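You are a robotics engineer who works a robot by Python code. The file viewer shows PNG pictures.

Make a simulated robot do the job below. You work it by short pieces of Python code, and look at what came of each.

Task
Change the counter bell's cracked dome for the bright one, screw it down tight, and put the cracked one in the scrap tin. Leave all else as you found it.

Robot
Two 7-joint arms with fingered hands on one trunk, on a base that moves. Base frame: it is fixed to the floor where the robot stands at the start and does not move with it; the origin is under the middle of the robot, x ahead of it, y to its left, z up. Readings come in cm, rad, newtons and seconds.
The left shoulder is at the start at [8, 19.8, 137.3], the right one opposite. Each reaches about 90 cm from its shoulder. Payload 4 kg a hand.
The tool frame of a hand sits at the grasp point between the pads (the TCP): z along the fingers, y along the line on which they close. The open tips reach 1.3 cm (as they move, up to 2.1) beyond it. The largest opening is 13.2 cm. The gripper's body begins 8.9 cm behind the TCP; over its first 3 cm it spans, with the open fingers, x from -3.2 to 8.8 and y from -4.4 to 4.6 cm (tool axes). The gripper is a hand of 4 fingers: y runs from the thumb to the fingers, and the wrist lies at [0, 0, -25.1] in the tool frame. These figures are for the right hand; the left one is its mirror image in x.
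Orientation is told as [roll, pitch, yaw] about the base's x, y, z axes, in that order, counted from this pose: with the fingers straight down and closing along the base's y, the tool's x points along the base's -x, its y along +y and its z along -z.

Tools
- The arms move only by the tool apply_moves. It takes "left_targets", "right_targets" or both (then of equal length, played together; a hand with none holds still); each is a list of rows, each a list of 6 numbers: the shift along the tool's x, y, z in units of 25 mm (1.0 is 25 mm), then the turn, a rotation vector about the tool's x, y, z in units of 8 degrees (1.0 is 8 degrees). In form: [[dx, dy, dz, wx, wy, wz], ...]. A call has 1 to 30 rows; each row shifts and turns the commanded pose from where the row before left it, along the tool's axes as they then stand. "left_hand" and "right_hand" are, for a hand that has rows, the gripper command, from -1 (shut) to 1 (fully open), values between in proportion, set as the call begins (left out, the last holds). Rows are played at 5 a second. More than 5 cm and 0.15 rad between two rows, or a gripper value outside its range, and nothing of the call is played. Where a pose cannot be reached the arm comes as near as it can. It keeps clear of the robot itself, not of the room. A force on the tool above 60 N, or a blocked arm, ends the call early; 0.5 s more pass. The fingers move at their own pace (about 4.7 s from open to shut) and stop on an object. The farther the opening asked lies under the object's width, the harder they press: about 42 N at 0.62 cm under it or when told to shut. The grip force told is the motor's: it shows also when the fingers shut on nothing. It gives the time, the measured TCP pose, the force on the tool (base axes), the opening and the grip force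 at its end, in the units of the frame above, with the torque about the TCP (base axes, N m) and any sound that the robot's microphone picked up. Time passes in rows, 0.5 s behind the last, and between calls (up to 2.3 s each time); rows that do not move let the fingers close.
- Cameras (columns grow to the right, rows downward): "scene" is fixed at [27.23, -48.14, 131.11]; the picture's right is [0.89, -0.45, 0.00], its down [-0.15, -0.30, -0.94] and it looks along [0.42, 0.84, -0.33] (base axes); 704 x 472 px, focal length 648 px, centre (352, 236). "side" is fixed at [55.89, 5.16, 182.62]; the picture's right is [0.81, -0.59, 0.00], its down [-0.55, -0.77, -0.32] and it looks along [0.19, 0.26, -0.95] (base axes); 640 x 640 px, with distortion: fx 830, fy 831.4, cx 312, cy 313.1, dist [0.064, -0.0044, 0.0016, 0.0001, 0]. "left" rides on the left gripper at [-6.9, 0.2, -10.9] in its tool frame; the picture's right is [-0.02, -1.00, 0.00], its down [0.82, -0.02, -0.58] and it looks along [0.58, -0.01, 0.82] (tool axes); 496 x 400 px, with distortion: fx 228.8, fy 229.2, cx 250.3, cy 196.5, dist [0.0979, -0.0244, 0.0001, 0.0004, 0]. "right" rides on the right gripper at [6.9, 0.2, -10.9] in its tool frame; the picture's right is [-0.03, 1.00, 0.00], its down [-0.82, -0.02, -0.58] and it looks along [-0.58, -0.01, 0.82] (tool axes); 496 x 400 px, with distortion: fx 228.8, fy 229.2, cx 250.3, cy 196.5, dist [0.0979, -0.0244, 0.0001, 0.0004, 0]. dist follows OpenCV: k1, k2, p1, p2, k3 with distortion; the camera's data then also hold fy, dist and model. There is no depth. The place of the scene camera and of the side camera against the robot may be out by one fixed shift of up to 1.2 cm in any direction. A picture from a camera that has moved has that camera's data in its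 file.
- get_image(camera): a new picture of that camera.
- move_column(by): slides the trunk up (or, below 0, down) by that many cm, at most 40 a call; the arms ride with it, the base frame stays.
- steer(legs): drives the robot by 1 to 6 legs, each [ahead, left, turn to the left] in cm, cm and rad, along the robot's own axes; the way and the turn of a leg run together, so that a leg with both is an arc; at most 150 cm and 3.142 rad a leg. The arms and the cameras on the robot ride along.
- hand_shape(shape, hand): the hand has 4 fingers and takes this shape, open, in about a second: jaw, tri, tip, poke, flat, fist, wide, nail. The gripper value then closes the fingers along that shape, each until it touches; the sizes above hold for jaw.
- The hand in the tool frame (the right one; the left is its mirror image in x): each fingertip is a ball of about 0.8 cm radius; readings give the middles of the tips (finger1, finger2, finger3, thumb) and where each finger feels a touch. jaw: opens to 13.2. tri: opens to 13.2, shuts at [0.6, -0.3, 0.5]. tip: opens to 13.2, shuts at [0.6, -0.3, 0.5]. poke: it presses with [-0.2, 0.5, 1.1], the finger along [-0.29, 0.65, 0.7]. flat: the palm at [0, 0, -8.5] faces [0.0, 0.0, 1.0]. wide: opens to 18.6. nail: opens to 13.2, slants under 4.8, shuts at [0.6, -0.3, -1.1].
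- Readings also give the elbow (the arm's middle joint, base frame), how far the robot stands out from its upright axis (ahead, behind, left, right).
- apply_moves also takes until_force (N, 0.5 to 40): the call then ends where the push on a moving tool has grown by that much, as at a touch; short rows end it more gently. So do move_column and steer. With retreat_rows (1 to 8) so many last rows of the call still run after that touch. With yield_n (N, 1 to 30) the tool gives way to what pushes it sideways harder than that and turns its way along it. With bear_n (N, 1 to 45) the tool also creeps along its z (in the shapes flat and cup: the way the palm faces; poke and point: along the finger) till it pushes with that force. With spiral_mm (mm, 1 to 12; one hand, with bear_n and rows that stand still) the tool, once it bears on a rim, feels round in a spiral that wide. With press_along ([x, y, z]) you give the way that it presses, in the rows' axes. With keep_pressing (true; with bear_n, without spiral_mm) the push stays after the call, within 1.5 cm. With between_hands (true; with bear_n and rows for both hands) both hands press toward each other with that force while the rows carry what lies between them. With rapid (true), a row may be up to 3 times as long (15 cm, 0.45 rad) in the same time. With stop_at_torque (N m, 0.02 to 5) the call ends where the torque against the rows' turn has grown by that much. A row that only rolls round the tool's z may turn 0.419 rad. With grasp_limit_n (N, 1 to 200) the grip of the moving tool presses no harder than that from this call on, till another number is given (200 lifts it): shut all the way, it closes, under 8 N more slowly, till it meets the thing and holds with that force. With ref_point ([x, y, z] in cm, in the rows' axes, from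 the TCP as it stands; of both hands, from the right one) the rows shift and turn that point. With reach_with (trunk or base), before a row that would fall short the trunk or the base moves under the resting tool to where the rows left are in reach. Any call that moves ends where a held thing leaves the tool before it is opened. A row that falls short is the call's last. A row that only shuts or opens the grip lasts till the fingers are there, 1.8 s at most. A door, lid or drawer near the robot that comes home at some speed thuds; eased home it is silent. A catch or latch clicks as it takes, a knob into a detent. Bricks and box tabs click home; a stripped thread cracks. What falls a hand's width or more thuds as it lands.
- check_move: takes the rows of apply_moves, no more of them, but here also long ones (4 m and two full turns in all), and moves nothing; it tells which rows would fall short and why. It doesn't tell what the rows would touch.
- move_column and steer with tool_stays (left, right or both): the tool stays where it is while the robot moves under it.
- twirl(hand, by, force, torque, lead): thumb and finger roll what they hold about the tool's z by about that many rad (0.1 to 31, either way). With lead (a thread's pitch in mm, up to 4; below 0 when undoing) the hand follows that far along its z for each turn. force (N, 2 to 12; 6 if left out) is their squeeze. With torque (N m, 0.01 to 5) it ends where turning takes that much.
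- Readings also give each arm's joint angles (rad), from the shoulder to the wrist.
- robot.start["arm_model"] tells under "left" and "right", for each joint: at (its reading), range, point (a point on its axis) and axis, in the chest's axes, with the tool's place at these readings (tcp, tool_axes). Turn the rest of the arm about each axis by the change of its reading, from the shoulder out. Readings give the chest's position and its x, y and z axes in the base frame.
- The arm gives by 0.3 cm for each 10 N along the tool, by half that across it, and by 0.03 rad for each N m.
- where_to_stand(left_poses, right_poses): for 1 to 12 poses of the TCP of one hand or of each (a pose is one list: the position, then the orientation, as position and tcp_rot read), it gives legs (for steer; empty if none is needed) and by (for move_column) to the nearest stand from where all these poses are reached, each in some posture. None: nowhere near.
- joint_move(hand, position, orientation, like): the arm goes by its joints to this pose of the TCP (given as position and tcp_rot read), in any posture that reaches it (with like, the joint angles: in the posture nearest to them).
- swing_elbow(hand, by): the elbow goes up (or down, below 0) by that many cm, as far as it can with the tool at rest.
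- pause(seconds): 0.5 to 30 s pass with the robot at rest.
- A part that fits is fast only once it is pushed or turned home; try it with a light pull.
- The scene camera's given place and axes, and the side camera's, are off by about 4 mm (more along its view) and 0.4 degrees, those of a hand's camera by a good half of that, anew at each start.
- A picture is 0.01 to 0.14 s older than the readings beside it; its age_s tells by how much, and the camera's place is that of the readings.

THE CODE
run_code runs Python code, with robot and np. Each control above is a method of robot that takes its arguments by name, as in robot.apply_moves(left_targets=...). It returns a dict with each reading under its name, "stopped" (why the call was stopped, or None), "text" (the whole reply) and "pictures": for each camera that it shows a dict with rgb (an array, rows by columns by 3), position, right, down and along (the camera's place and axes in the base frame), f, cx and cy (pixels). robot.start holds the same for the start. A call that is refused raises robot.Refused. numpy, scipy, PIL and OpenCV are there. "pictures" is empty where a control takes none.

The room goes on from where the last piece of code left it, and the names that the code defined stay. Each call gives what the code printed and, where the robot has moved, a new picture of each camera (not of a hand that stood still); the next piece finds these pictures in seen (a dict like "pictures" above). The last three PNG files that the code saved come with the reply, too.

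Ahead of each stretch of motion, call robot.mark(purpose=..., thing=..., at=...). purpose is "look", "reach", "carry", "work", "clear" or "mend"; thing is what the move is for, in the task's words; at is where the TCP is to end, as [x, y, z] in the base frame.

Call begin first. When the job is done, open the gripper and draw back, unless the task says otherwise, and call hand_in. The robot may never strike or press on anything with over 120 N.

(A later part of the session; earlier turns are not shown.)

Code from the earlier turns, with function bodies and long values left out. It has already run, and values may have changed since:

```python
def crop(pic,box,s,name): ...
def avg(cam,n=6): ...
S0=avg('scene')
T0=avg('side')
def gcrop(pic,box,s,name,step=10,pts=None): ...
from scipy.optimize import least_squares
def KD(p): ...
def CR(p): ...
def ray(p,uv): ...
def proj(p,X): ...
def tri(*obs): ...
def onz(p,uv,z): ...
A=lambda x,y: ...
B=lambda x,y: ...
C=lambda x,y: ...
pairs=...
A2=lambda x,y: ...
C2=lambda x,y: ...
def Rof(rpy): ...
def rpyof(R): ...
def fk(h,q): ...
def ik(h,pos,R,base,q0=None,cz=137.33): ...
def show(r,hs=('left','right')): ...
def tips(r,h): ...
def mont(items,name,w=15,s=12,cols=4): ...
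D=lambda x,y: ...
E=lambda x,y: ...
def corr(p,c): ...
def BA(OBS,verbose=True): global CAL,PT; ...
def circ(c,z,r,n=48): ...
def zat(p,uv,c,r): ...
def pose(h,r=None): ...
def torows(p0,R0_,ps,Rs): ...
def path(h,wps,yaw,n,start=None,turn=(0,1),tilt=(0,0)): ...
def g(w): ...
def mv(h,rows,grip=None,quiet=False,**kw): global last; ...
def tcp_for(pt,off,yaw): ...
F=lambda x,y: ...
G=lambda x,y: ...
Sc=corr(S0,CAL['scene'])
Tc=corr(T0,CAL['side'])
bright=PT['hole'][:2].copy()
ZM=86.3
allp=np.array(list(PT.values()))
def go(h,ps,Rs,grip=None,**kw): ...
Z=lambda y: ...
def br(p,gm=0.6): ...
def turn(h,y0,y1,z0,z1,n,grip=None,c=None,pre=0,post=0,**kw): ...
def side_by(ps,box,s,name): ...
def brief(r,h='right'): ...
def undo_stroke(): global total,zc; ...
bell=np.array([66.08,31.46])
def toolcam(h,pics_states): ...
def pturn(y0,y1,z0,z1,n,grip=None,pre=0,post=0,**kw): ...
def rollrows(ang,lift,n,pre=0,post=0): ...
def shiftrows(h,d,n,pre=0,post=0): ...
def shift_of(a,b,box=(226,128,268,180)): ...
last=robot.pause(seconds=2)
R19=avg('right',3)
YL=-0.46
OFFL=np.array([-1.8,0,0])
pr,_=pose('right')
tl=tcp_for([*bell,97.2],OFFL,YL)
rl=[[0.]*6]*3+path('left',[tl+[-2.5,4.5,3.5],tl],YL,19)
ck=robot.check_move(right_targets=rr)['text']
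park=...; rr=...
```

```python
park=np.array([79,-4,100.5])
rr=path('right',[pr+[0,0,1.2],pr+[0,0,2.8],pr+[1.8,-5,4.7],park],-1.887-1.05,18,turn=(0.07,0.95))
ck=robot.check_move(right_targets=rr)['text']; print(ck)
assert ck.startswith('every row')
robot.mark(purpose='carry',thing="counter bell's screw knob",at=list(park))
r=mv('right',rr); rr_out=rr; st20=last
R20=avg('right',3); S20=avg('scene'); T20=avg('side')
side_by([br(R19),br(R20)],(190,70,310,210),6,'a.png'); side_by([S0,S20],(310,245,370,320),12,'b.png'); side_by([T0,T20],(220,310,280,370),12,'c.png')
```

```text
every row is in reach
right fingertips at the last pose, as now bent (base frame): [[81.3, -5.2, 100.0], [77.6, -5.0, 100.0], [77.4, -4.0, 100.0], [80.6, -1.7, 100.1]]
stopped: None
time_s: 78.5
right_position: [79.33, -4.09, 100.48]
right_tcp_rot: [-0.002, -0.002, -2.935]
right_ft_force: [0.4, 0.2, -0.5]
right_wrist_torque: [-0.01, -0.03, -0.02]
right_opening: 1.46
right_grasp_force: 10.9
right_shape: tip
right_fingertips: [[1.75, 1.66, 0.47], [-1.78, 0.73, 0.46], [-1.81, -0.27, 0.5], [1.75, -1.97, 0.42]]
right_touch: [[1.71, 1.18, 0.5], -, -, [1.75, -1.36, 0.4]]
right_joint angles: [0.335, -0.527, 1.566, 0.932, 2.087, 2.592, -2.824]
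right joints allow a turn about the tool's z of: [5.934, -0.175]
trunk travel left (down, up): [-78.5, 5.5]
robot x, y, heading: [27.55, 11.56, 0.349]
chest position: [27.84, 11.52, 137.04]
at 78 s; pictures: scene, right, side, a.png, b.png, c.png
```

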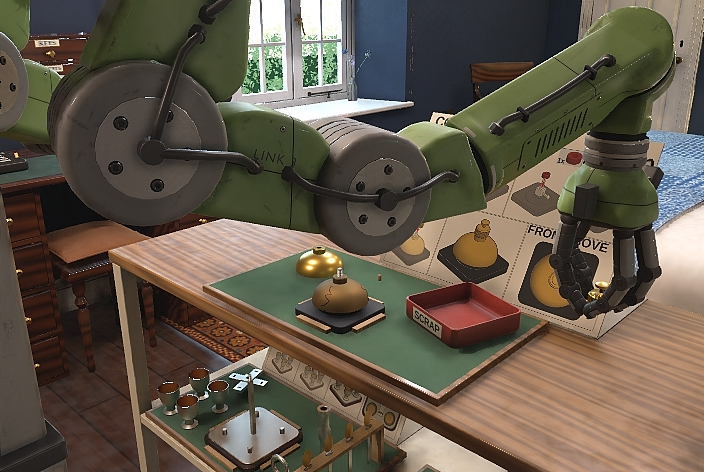

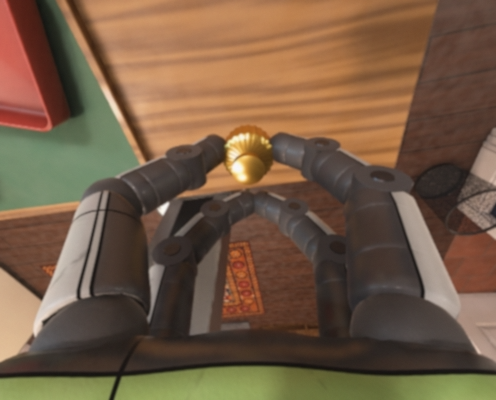

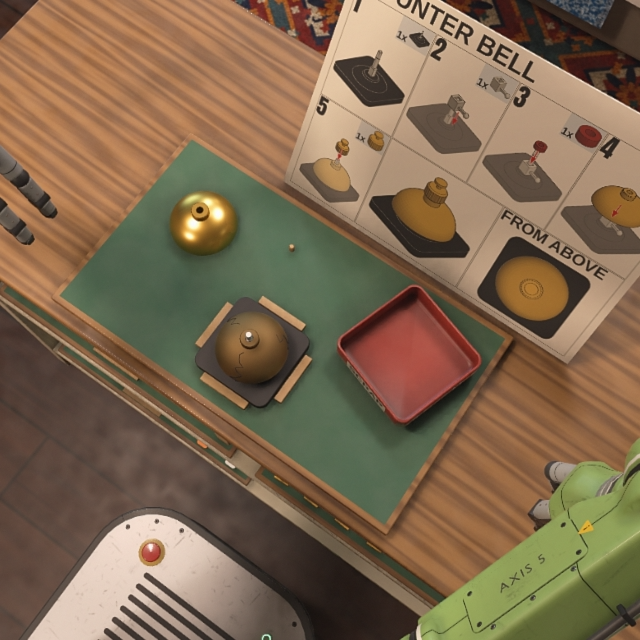

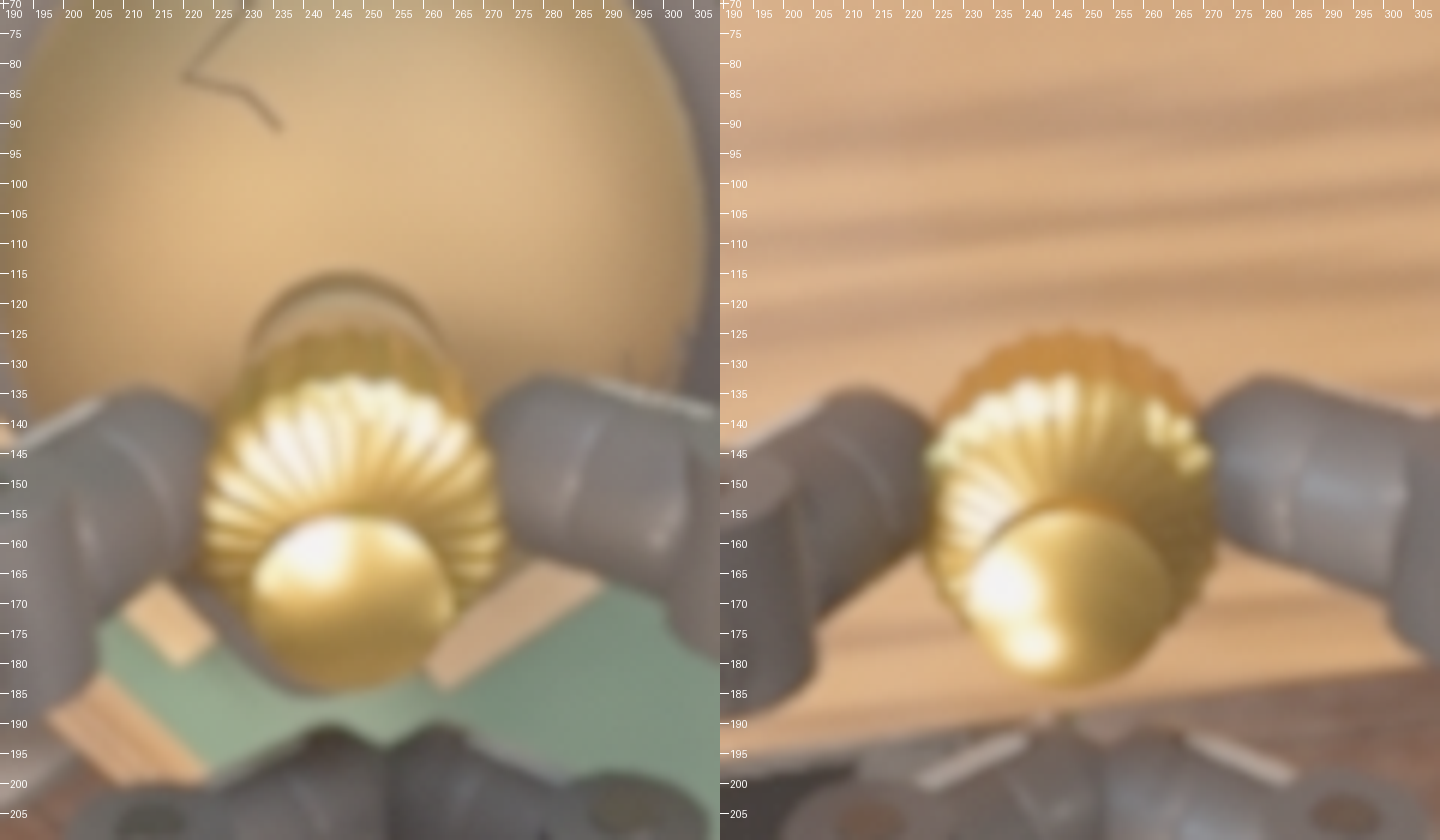

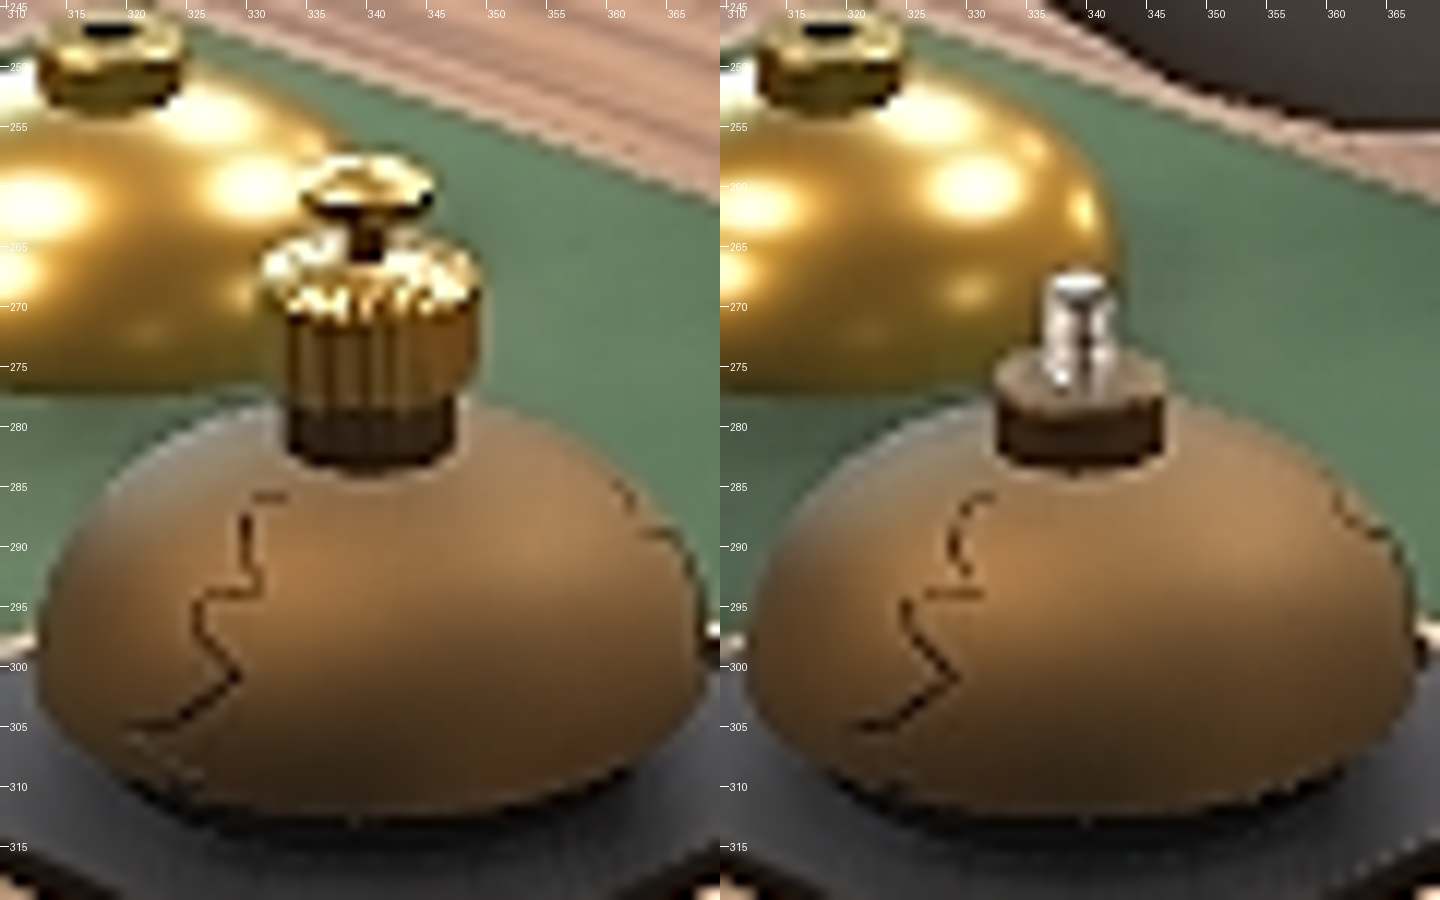

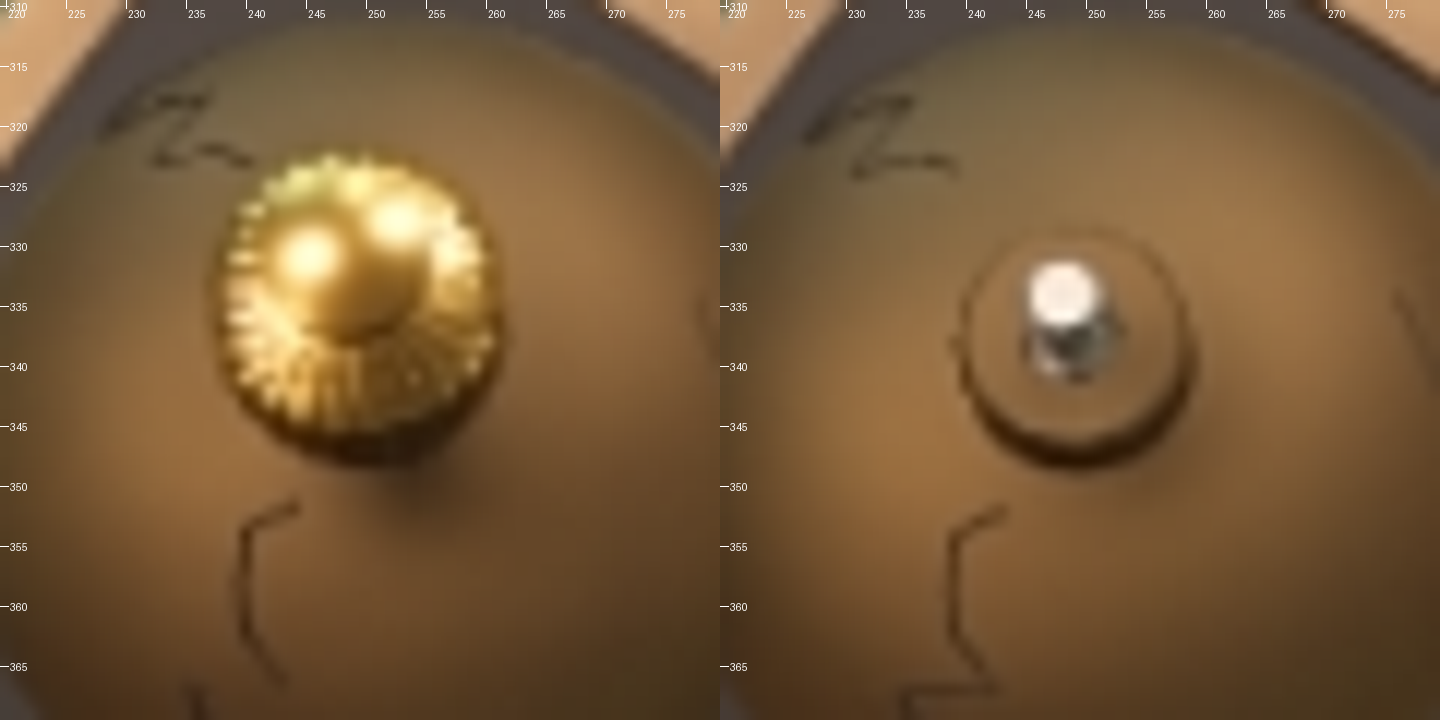

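```python
post,e=tri((Tc,(220+343/12,310+294/12)),(Sc,(310+359/12,245+281/12))); hub,e2=tri((Tc,(220+356/12,310+334/12)),(Sc,(310+360/12,245+376/12)))
print(post,e,hub,e2)
tin=[tri((Tc,A2(*a)),(Sc,C2(*b)))[0] for a,b in [((82,437),(85,195)),((540,93),(510,86)),((930,545),(878,288)),((470,908),(415,418))]]; tinc=np.mean(tin,0)[:2]; print(np.mean(tin,0))
tl=tcp_for([*post[:2],96.5],OFFL,YL)
rl=path('left',[tl+[-2.5,4.5,3.5],tl],YL,18)
ck=robot.check_move(left_targets=rl)['text']; print(ck)
assert ck.startswith('every row')
robot.mark(purpose='reach',thing="cracked dome",at=list(tl))
last=robot.hand_shape(shape='tip',hand='left')
r=mv('left',path('left',[tl+[-2.5,4.5,3.5],tl],YL,18),g(3.4)); st21=last
L21=avg('left'); S21=avg('scene'); T21=avg('side'); tl21=tips(st21,'left')
gcrop(L21,(150,0,350,230),5,'a.png',10,proj(corr(L21,CAL['left']),np.vstack([allp,tl21,post,circ(hub[:2],hub[2],1.08,16)]))-.5)
gcrop(S21,(300,225,385,305),10,'c.png',10,proj(Sc,tl21)-.5)
```

```text
[66.003 31.583 93.739] [0.01, 0.01] [66.017 31.571 92.461] [0.0, 0.0]
[80.394 20.365 89.481]
left hand would fall short: row 4, 6, 7, 8, 9 (row 4: the arm would meet the robot's body; short by 0.7 cm and 0.017 rad; another posture of the arm reaches the last pose; with reach_with the robot looks for a place from which the rows are in reach)
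left fingertips at the last pose, as now bent (base frame): [[69.1, 38.2, 96.0], [65.9, 39.8, 96.0], [59.3, 26.6, 96.0], [62.5, 25.0, 96.0]]
Traceback (most recent call last):
  File "code43", line 7, in <module>
    assert ck.startswith('every row')
           ~~~~~~~~~~~~~^^^^^^^^^^^^^
AssertionError
at 78 s; pictures: scene, side
```

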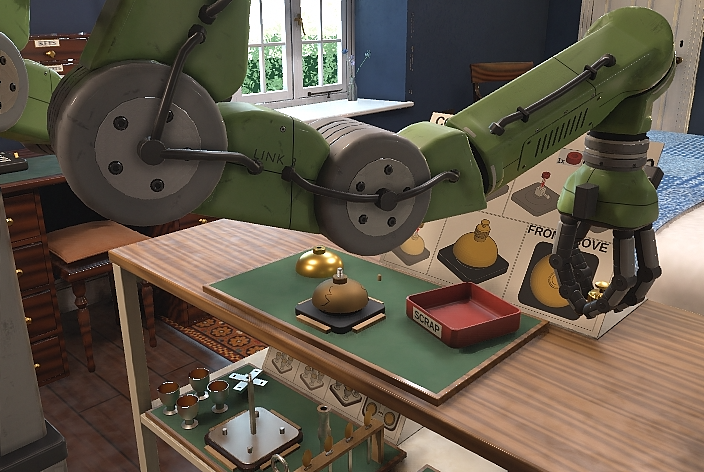

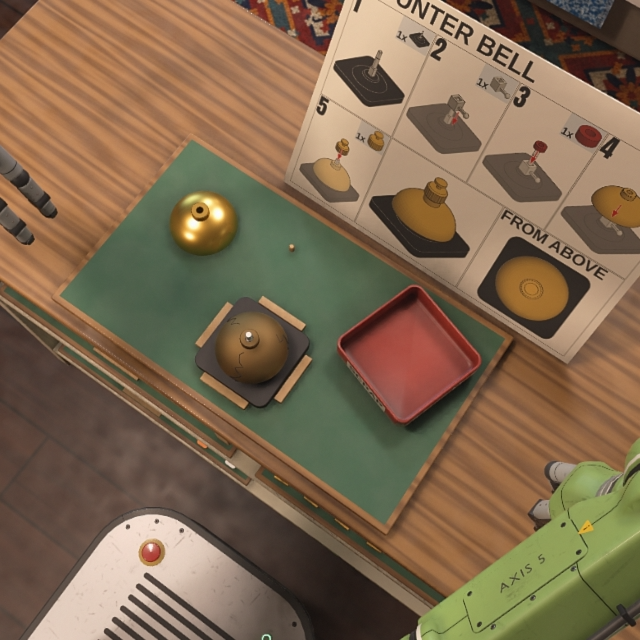

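```python
wp=[np.array([60,50,101.]),tl+[-0.3,5,2.6],tl]
ck=robot.check_move(left_targets=path('left',wp,YL,18))['text']; print(ck)
assert ck.startswith('every row')
robot.mark(purpose='reach',thing="cracked dome",at=list(tl))
last=robot.hand_shape(shape='tip',hand='left')
r=mv('left',path('left',wp,YL,18),g(3.4)); st21=last
L21=avg('left'); S21=avg('scene'); T21=avg('side'); tl21=tips(st21,'left')
gcrop(L21,(150,0,350,230),5,'a.png',10,proj(corr(L21,CAL['left']),np.vstack([allp,tl21,post,circ(hub[:2],hub[2],1.08,16)]))-.5)
gcrop(S21,(300,225,385,305),10,'c.png',10,proj(Sc,tl21)-.5)
gcrop(T21,(200,290,300,390),9,'b.png',10,proj(Tc,tl21)-.5)
```

```text
every row is in reach
left fingertips at the last pose, as now bent (base frame): [[69.1, 38.2, 96.0], [65.9, 39.8, 96.0], [59.3, 26.6, 96.0], [62.5, 25.0, 96.0]]
stopped: None
time_s: 84.2
left_position: [64.33, 32.53, 96.46]
left_tcp_rot: [0.004, 0.0, -0.458]
left_ft_force: [0.2, -0.1, 0.5]
left_wrist_torque: [0.01, 0.01, 0.01]
left_opening: 3.36
left_grasp_force: 0.2
left_shape: tip
left_fingertips: [[-1.83, 2.54, 0.57], [1.77, 2.54, 0.46], [1.75, -2.56, 0.5], [-1.81, -2.49, 0.52]]
left_joint angles: [-0.356, -0.607, 1.478, 1.028, 0.93, -2.433, 2.056]
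left joints allow a turn about the tool's z of: [5.411, -1.047]
trunk travel left (down, up): [-78.5, 5.5]
robot x, y, heading: [27.55, 11.56, 0.349]
chest position: [27.77, 11.44, 137.06]
at 84 s; pictures: scene, left, side, a.png, c.png, b.png
```

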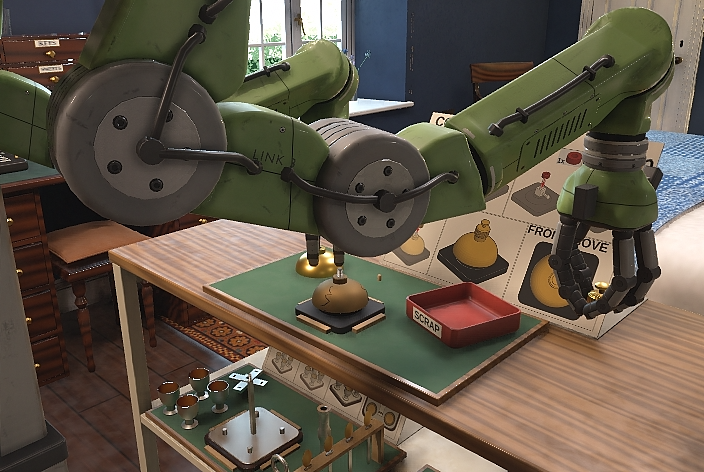

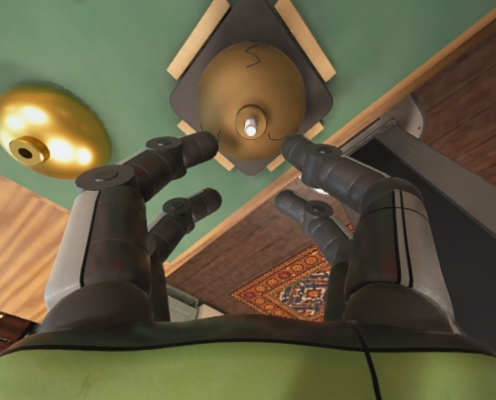

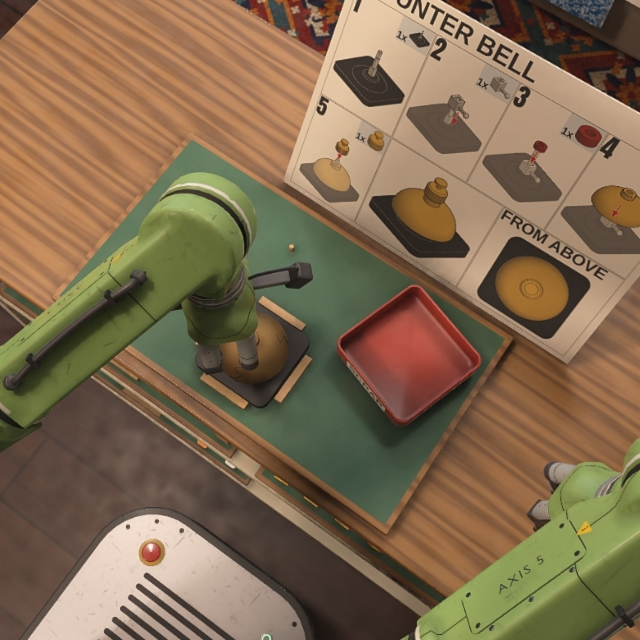

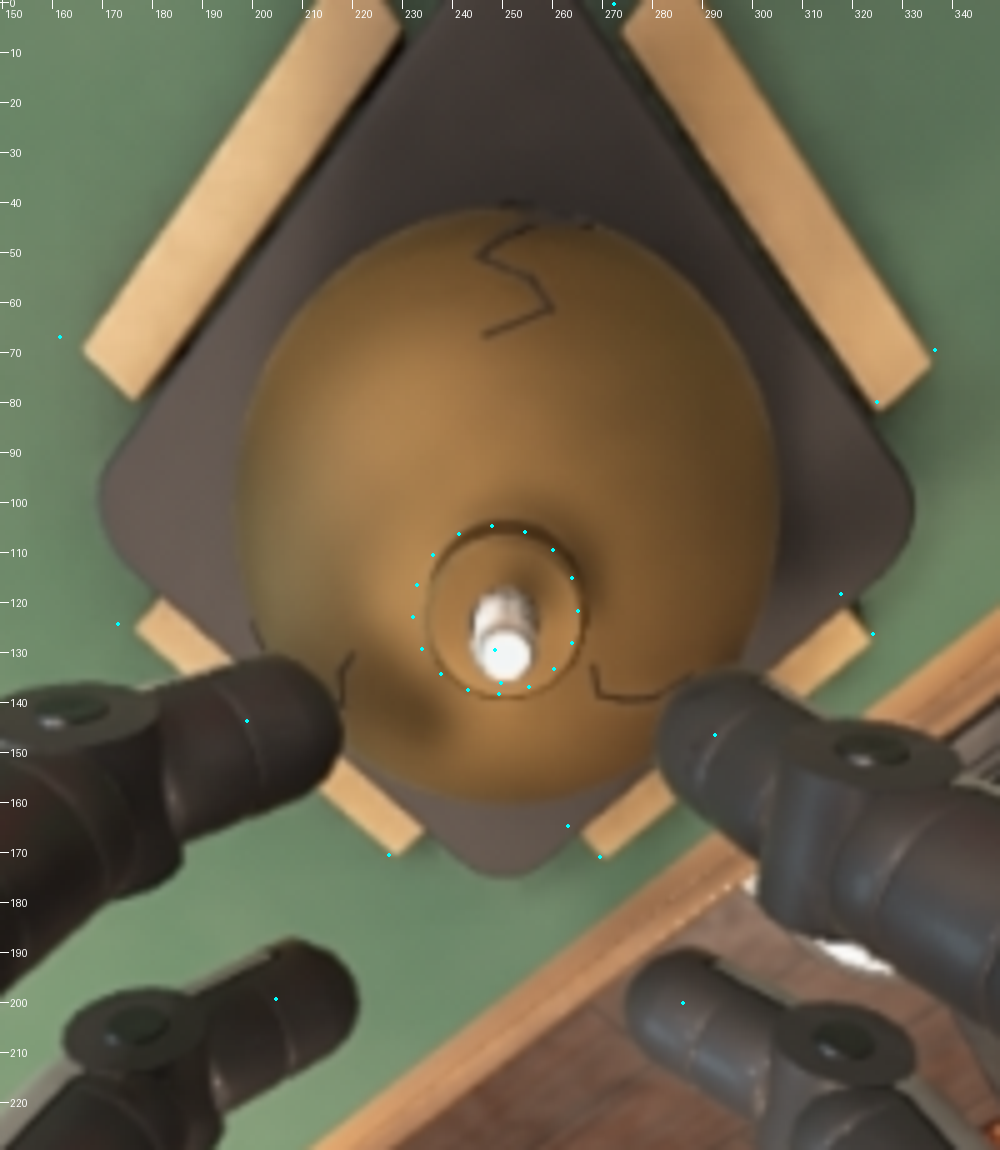

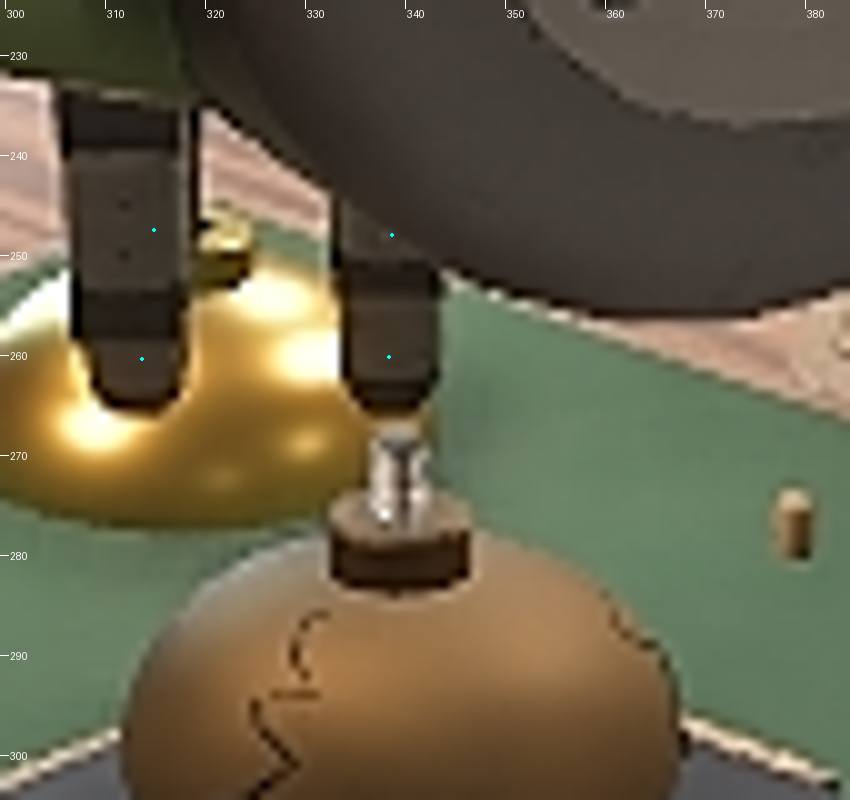

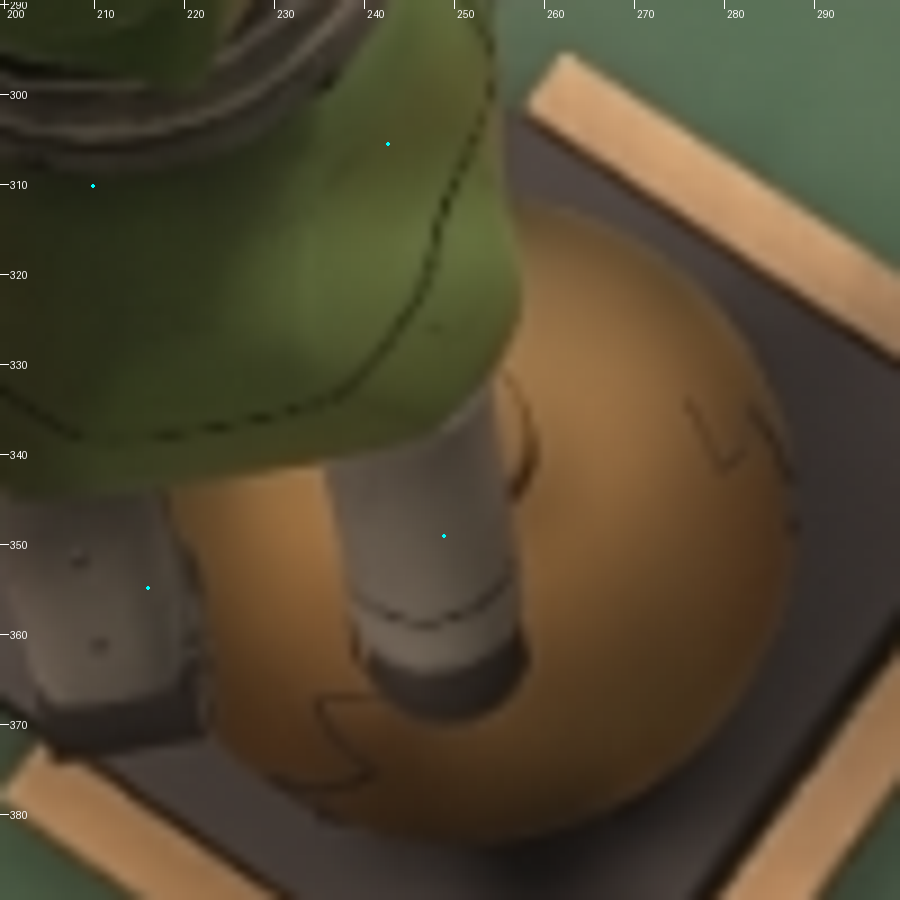

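```python
Hh=lambda x,y:(150+x/5,y/5)
def pnp(p,uvs,cam,extra=[]):
    pc=corr(p,CAL[cam]); names=[k for k in PT if k[0]=='c']; pr_=proj(pc,np.array([PT[k] for k in names]))
    X=[PT[names[np.argmin(np.linalg.norm(pr_-u,axis=1))]] for u in uvs]+[e[0] for e in extra]; U=np.array(list(uvs)+[e[1] for e in extra])
    s=least_squares(lambda c:np.r_[(proj(corr(pc,c),np.array(X))-U).ravel()/.5,c[3:]/.005],np.zeros(6))
    print('pnp',s.x,np.abs(s.fun).max()); return corr(pc,s.x)
W21=pnp(L21,[Hh(*u) for u in [(81,348),(934,363),(881,411),(134,628),(397,856),(604,860),(579,833),(874,638),(847,608)]],'left',[(post,Hh(506,655)),(hub,Hh(507,615))])
_,Rl=pose('left',st21)
TCl=dict(W21); TCl['right'],TCl['down'],TCl['along']=CR(W21)@Rl; TCl['position']=np.array([-6.9,.2,-10.9])
tp=np.array([[-1.8,2.5,.5],[1.8,2.5,.5],[1.8,-2.5,.5],[-1.8,-2.5,.5]]); uv=np.array([Hh(*u) for u in [(269,730),(295,1004),(691,1012),(732,747)]])
s=least_squares(lambda d:np.r_[(proj({**TCl,'position':TCl['position']+d},tp)-uv).ravel()/.5,d/.25],np.zeros(3)); print(s.x,s.fun)
TCl['position']=TCl['position']+s.x
ptrue=W21['position']-Rl@TCl['position']; print('TCP by camera',ptrue,'read',st21['left_position'])
print('hub in tool',Rl.T@(hub-ptrue),'post',Rl.T@(post-ptrue))
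print('hub z by 3 cams',tri((Tc,(220+356/12,310+334/12)),(Sc,(310+360/12,245+376/12)),(W21,Hh(507,615))))
print('bright hole',tri((Tc,pairs['hole'][0]),(Sc,pairs['hole'][1])),proj(W21,PT['hole']))
gcrop(L21,(0,70,120,190),8,'a.png',10,proj(W21,np.vstack([PT['hole'],circ(bright,ZM,4.25)]))-.5)
```

```text
pnp [-0.118  0.144 -0.302  0.007 -0.001 -0.004] 2.787136190048841
[ 0.122 -0.003 -0.277] [-0.172  1.134 -0.028  0.108 -0.07   0.015  0.24  -1.136  0.487 -0.014 -1.106]
TCP by camera [64.357 32.467 96.734] read [64.33, 32.53, 96.46]
hub in tool [-1.886 -0.087  4.273] post [-1.868 -0.077  2.995]
hub z by 3 cams (array([66.033, 31.567, 92.449]), [0.02, 0.02, 0.03])
bright hole (array([70.437, 48.996, 90.494]), [0.02, 0.02]) [[ 23.585 153.339]]
at 84 s; pictures: a.png
```

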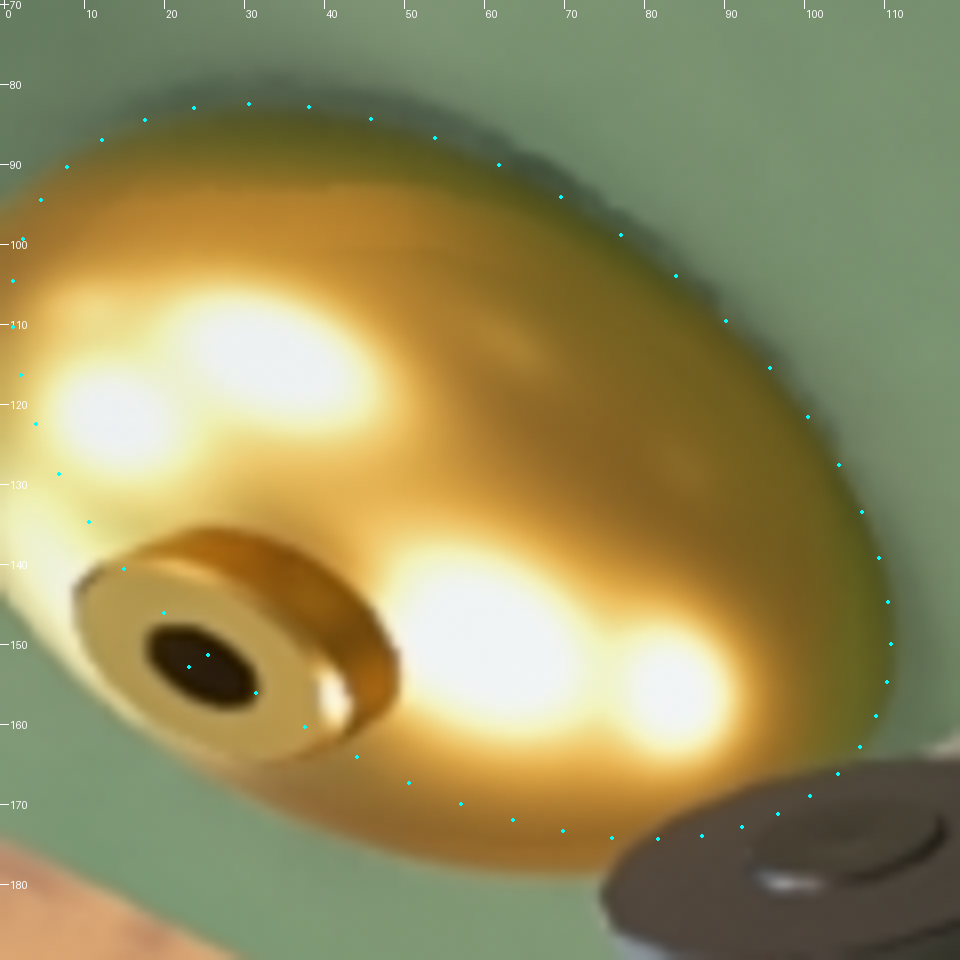

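```python
d=Rl@np.array([-0.08,-0.08,0]); p0=pose('left')[0]
robot.mark(purpose='reach',thing="cracked dome",at=list(p0+d+[0,0,-3.9]))
rows=shiftrows('left',d+[0,0,-3.0],6)+shiftrows('left',[0,0,-1.1],7)
r=mv('left',rows,g(2.9),until_force=2.5); st22=last
L22=avg('left',3); S22=avg('scene')
gcrop(br(L22,.7),(190,90,310,200),8,'a.png',10,proj(TCl,np.vstack([circ([-1.8,0],0.25,1.08,16),[-1.8,0,-1.03]]))-.5)
gcrop(br(S22,.7),(300,240,385,310),10,'c.png',10,proj(Sc,tips(last,'left'))-.5)
```

```text
stopped: stopped in row 13 (left hand): the force on the tool changed by as much as was asked; the commanded pose now lies on the row's line, as far along as the tool got
time_s: 87.8
left_position: [64.42, 32.31, 92.51]
left_tcp_rot: [0.005, 0.0, -0.458]
left_ft_force: [0.3, -0.5, -0.3]
left_wrist_torque: [0.03, -0.03, -0.01]
left_opening: 2.86
left_grasp_force: 0.0
left_shape: tip
left_fingertips: [[-1.79, 2.22, 0.51], [1.8, 2.22, 0.49], [1.81, -2.21, 0.46], [-1.77, -2.39, 0.51]]
left_touch: [[-2.11, 2.18, 1.39], -, -, -]
left_joint angles: [-0.36, -0.571, 1.351, 1.045, 0.834, -2.297, 1.965]
left joints allow a turn about the tool's z of: [5.411, -1.047]
trunk travel left (down, up): [-78.1, 5.9]
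robot x, y, heading: [27.55, 11.56, 0.349]
chest position: [27.78, 11.44, 137.06]
stopped in row 13 (left hand): the force on the tool changed by as much as was asked; the commanded pose now lies on the row's line, as far along as the tool got
at 88 s; pictures: scene, left, side, a.png, c.png
```

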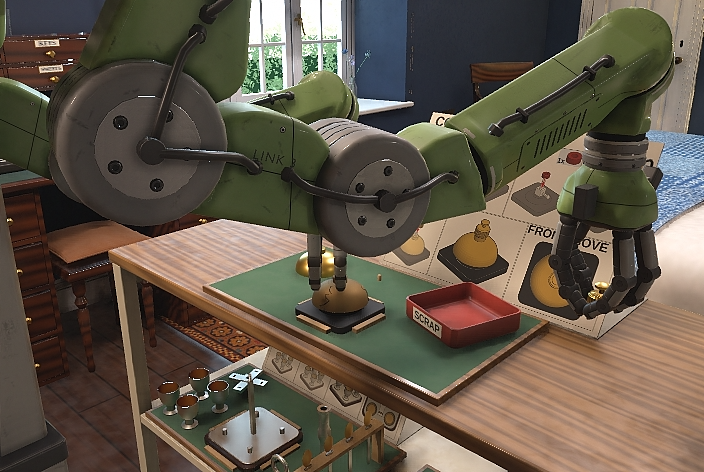

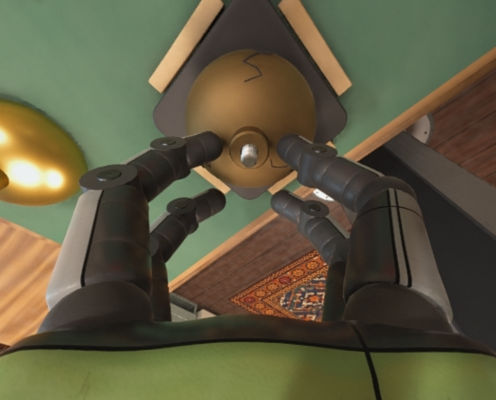

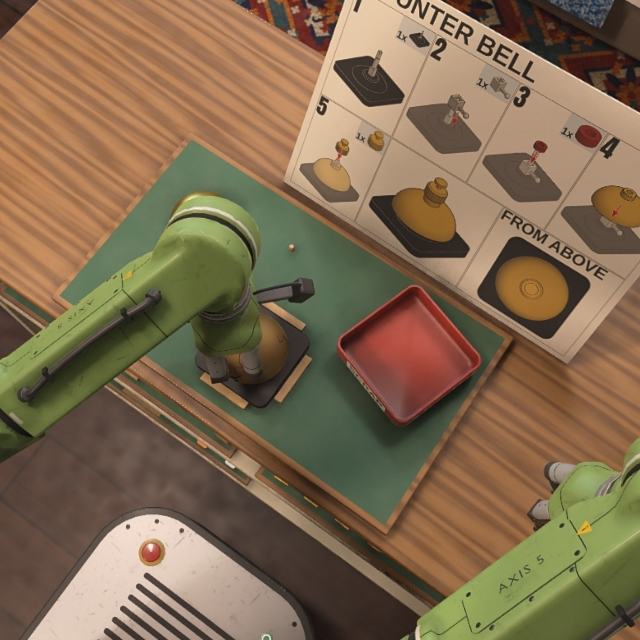

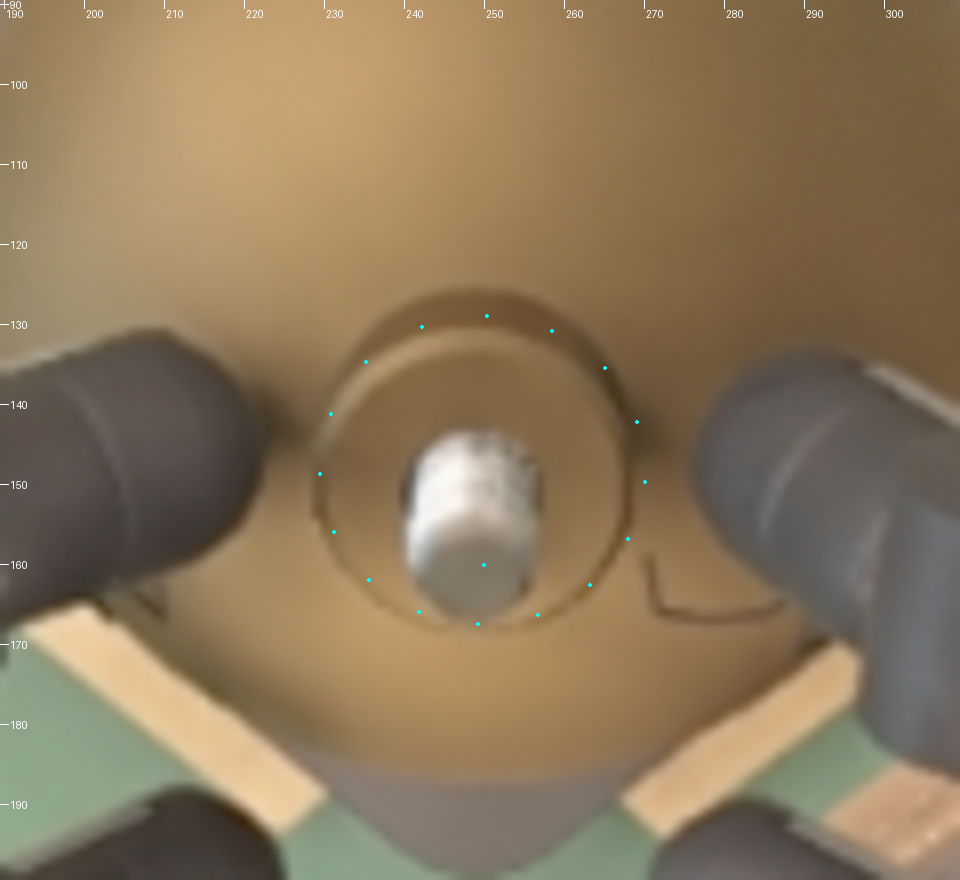

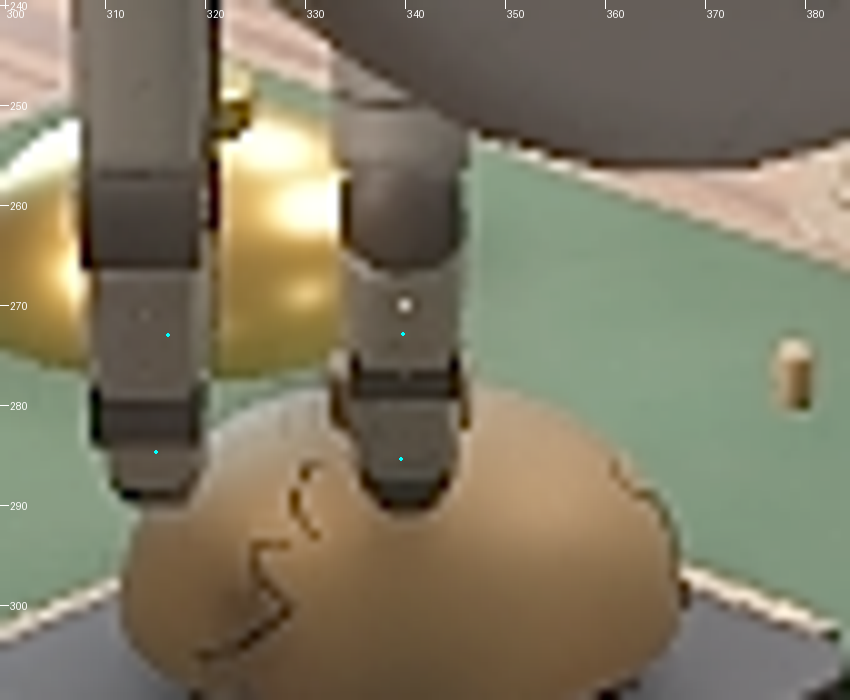

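```python
robot.mark(purpose='reach',thing="cracked dome",at=list(pose('left')[0]))
r=mv('left',[[0.06/2.5,0.05/2.5,-0.06/2.5,0,0,0]]+[[0.]*6]*8,-1,grasp_limit_n=14); st23=last
L23=avg('left',3); S23=avg('scene'); T23=avg('side')
side_by([br(L22,.7),br(L23,.7)],(195,40,305,200),6,'a.png')
```

```text
stopped: None
time_s: 91.5
left_position: [64.31, 32.42, 92.68]
left_tcp_rot: [0.005, 0.0, -0.458]
left_ft_force: [0.1, 0.5, 1.5]
left_mean force: [-0.02, -0.28, 1.51]
left_wrist_torque: [0.03, -0.07, -0.02]
left_opening: 1.31
left_grasp_force: 14.1
left_shape: tip
left_fingertips: [[-1.87, 1.7, 0.48], [1.9, 0.45, 0.41], [1.74, -0.49, 0.43], [-1.75, -1.59, 0.54]]
left_touch: [[-1.81, 1.19, 0.7], -, -, [-1.77, -1.2, 0.56]]
left_joint angles: [-0.358, -0.574, 1.354, 1.047, 0.836, -2.3, 1.965]
left joints allow a turn about the tool's z of: [5.411, -1.047]
trunk travel left (down, up): [-78.1, 5.9]
robot x, y, heading: [27.55, 11.56, 0.349]
chest position: [27.76, 11.43, 137.06]
at 91 s; pictures: scene, left, side, a.png
```

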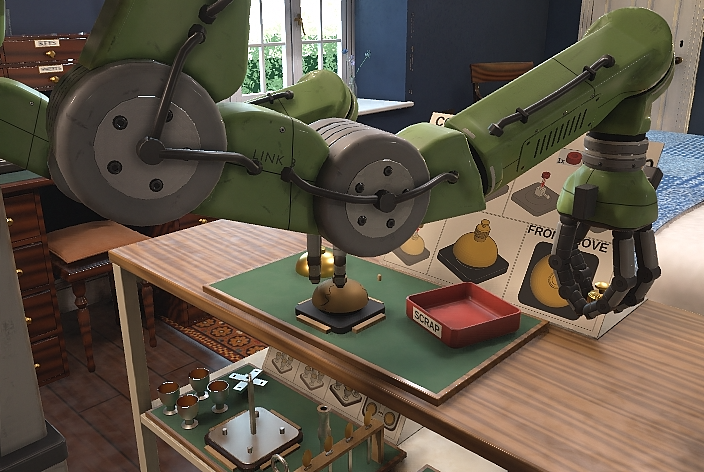

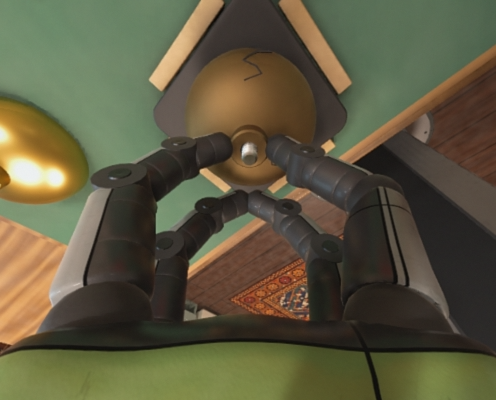

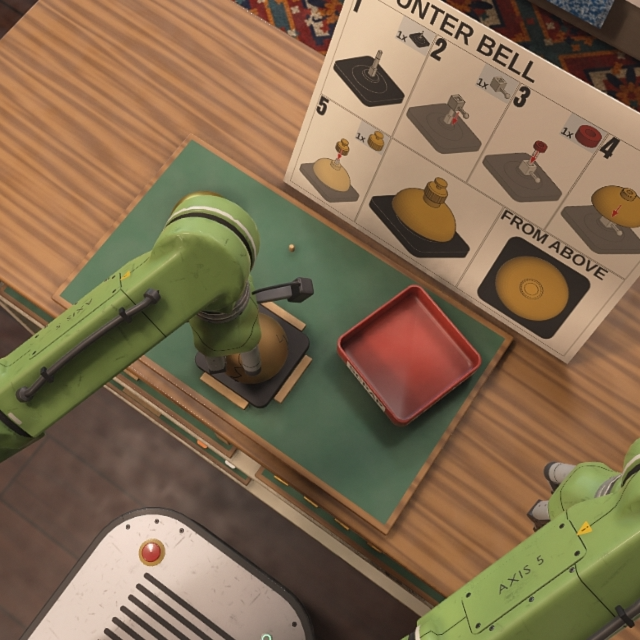

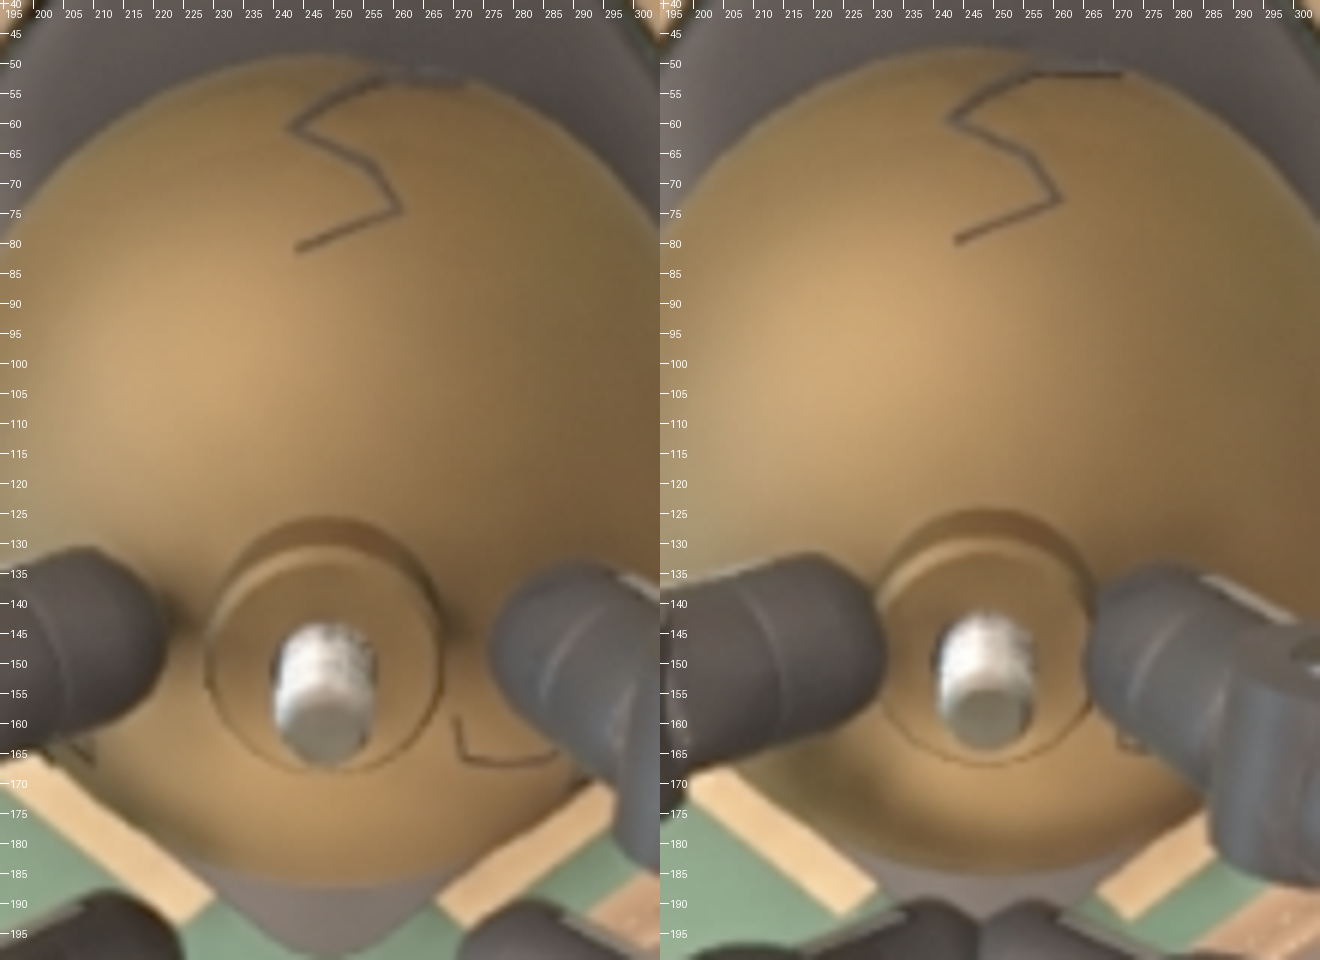

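```python
robot.mark(purpose='carry',thing="cracked dome",at=list(tcp_for([*tinc,90.9],OFFL,YL)))
r=mv('left',shiftrows('left',[0,0,1.1],4,post=3),until_force=6); st24=last
L24=avg('left',3); S24=avg('scene')
side_by([br(L23,.7),br(L24,.7)],(195,40,305,200),6,'a.png'); side_by([br(S23,.7),br(S24,.7)],(300,250,380,330),9,'b.png')
```

```text
stopped: None
time_s: 93.4
left_position: [64.18, 32.37, 93.55]
left_tcp_rot: [0.004, 0.002, -0.458]
left_ft_force: [0.2, 0.2, -1.0]
left_mean force: [-0.07, 0.14, -1.1]
left_wrist_torque: [0.0, 0.05, -0.01]
left_opening: 1.3
left_grasp_force: 14.2
left_shape: tip
left_fingertips: [[-1.87, 1.7, 0.48], [1.9, 0.45, 0.41], [1.74, -0.49, 0.43], [-1.75, -1.59, 0.54]]
left_touch: [[-1.82, 1.18, 0.5], -, -, [-1.79, -1.13, 0.42]]
left_joint angles: [-0.358, -0.588, 1.391, 1.038, 0.857, -2.332, 1.988]
left joints allow a turn about the tool's z of: [5.411, -1.047]
trunk travel left (down, up): [-78.1, 5.9]
robot x, y, heading: [27.55, 11.56, 0.349]
chest position: [27.79, 11.45, 137.06]
at 93 s; pictures: scene, left, side, a.png, b.png
```

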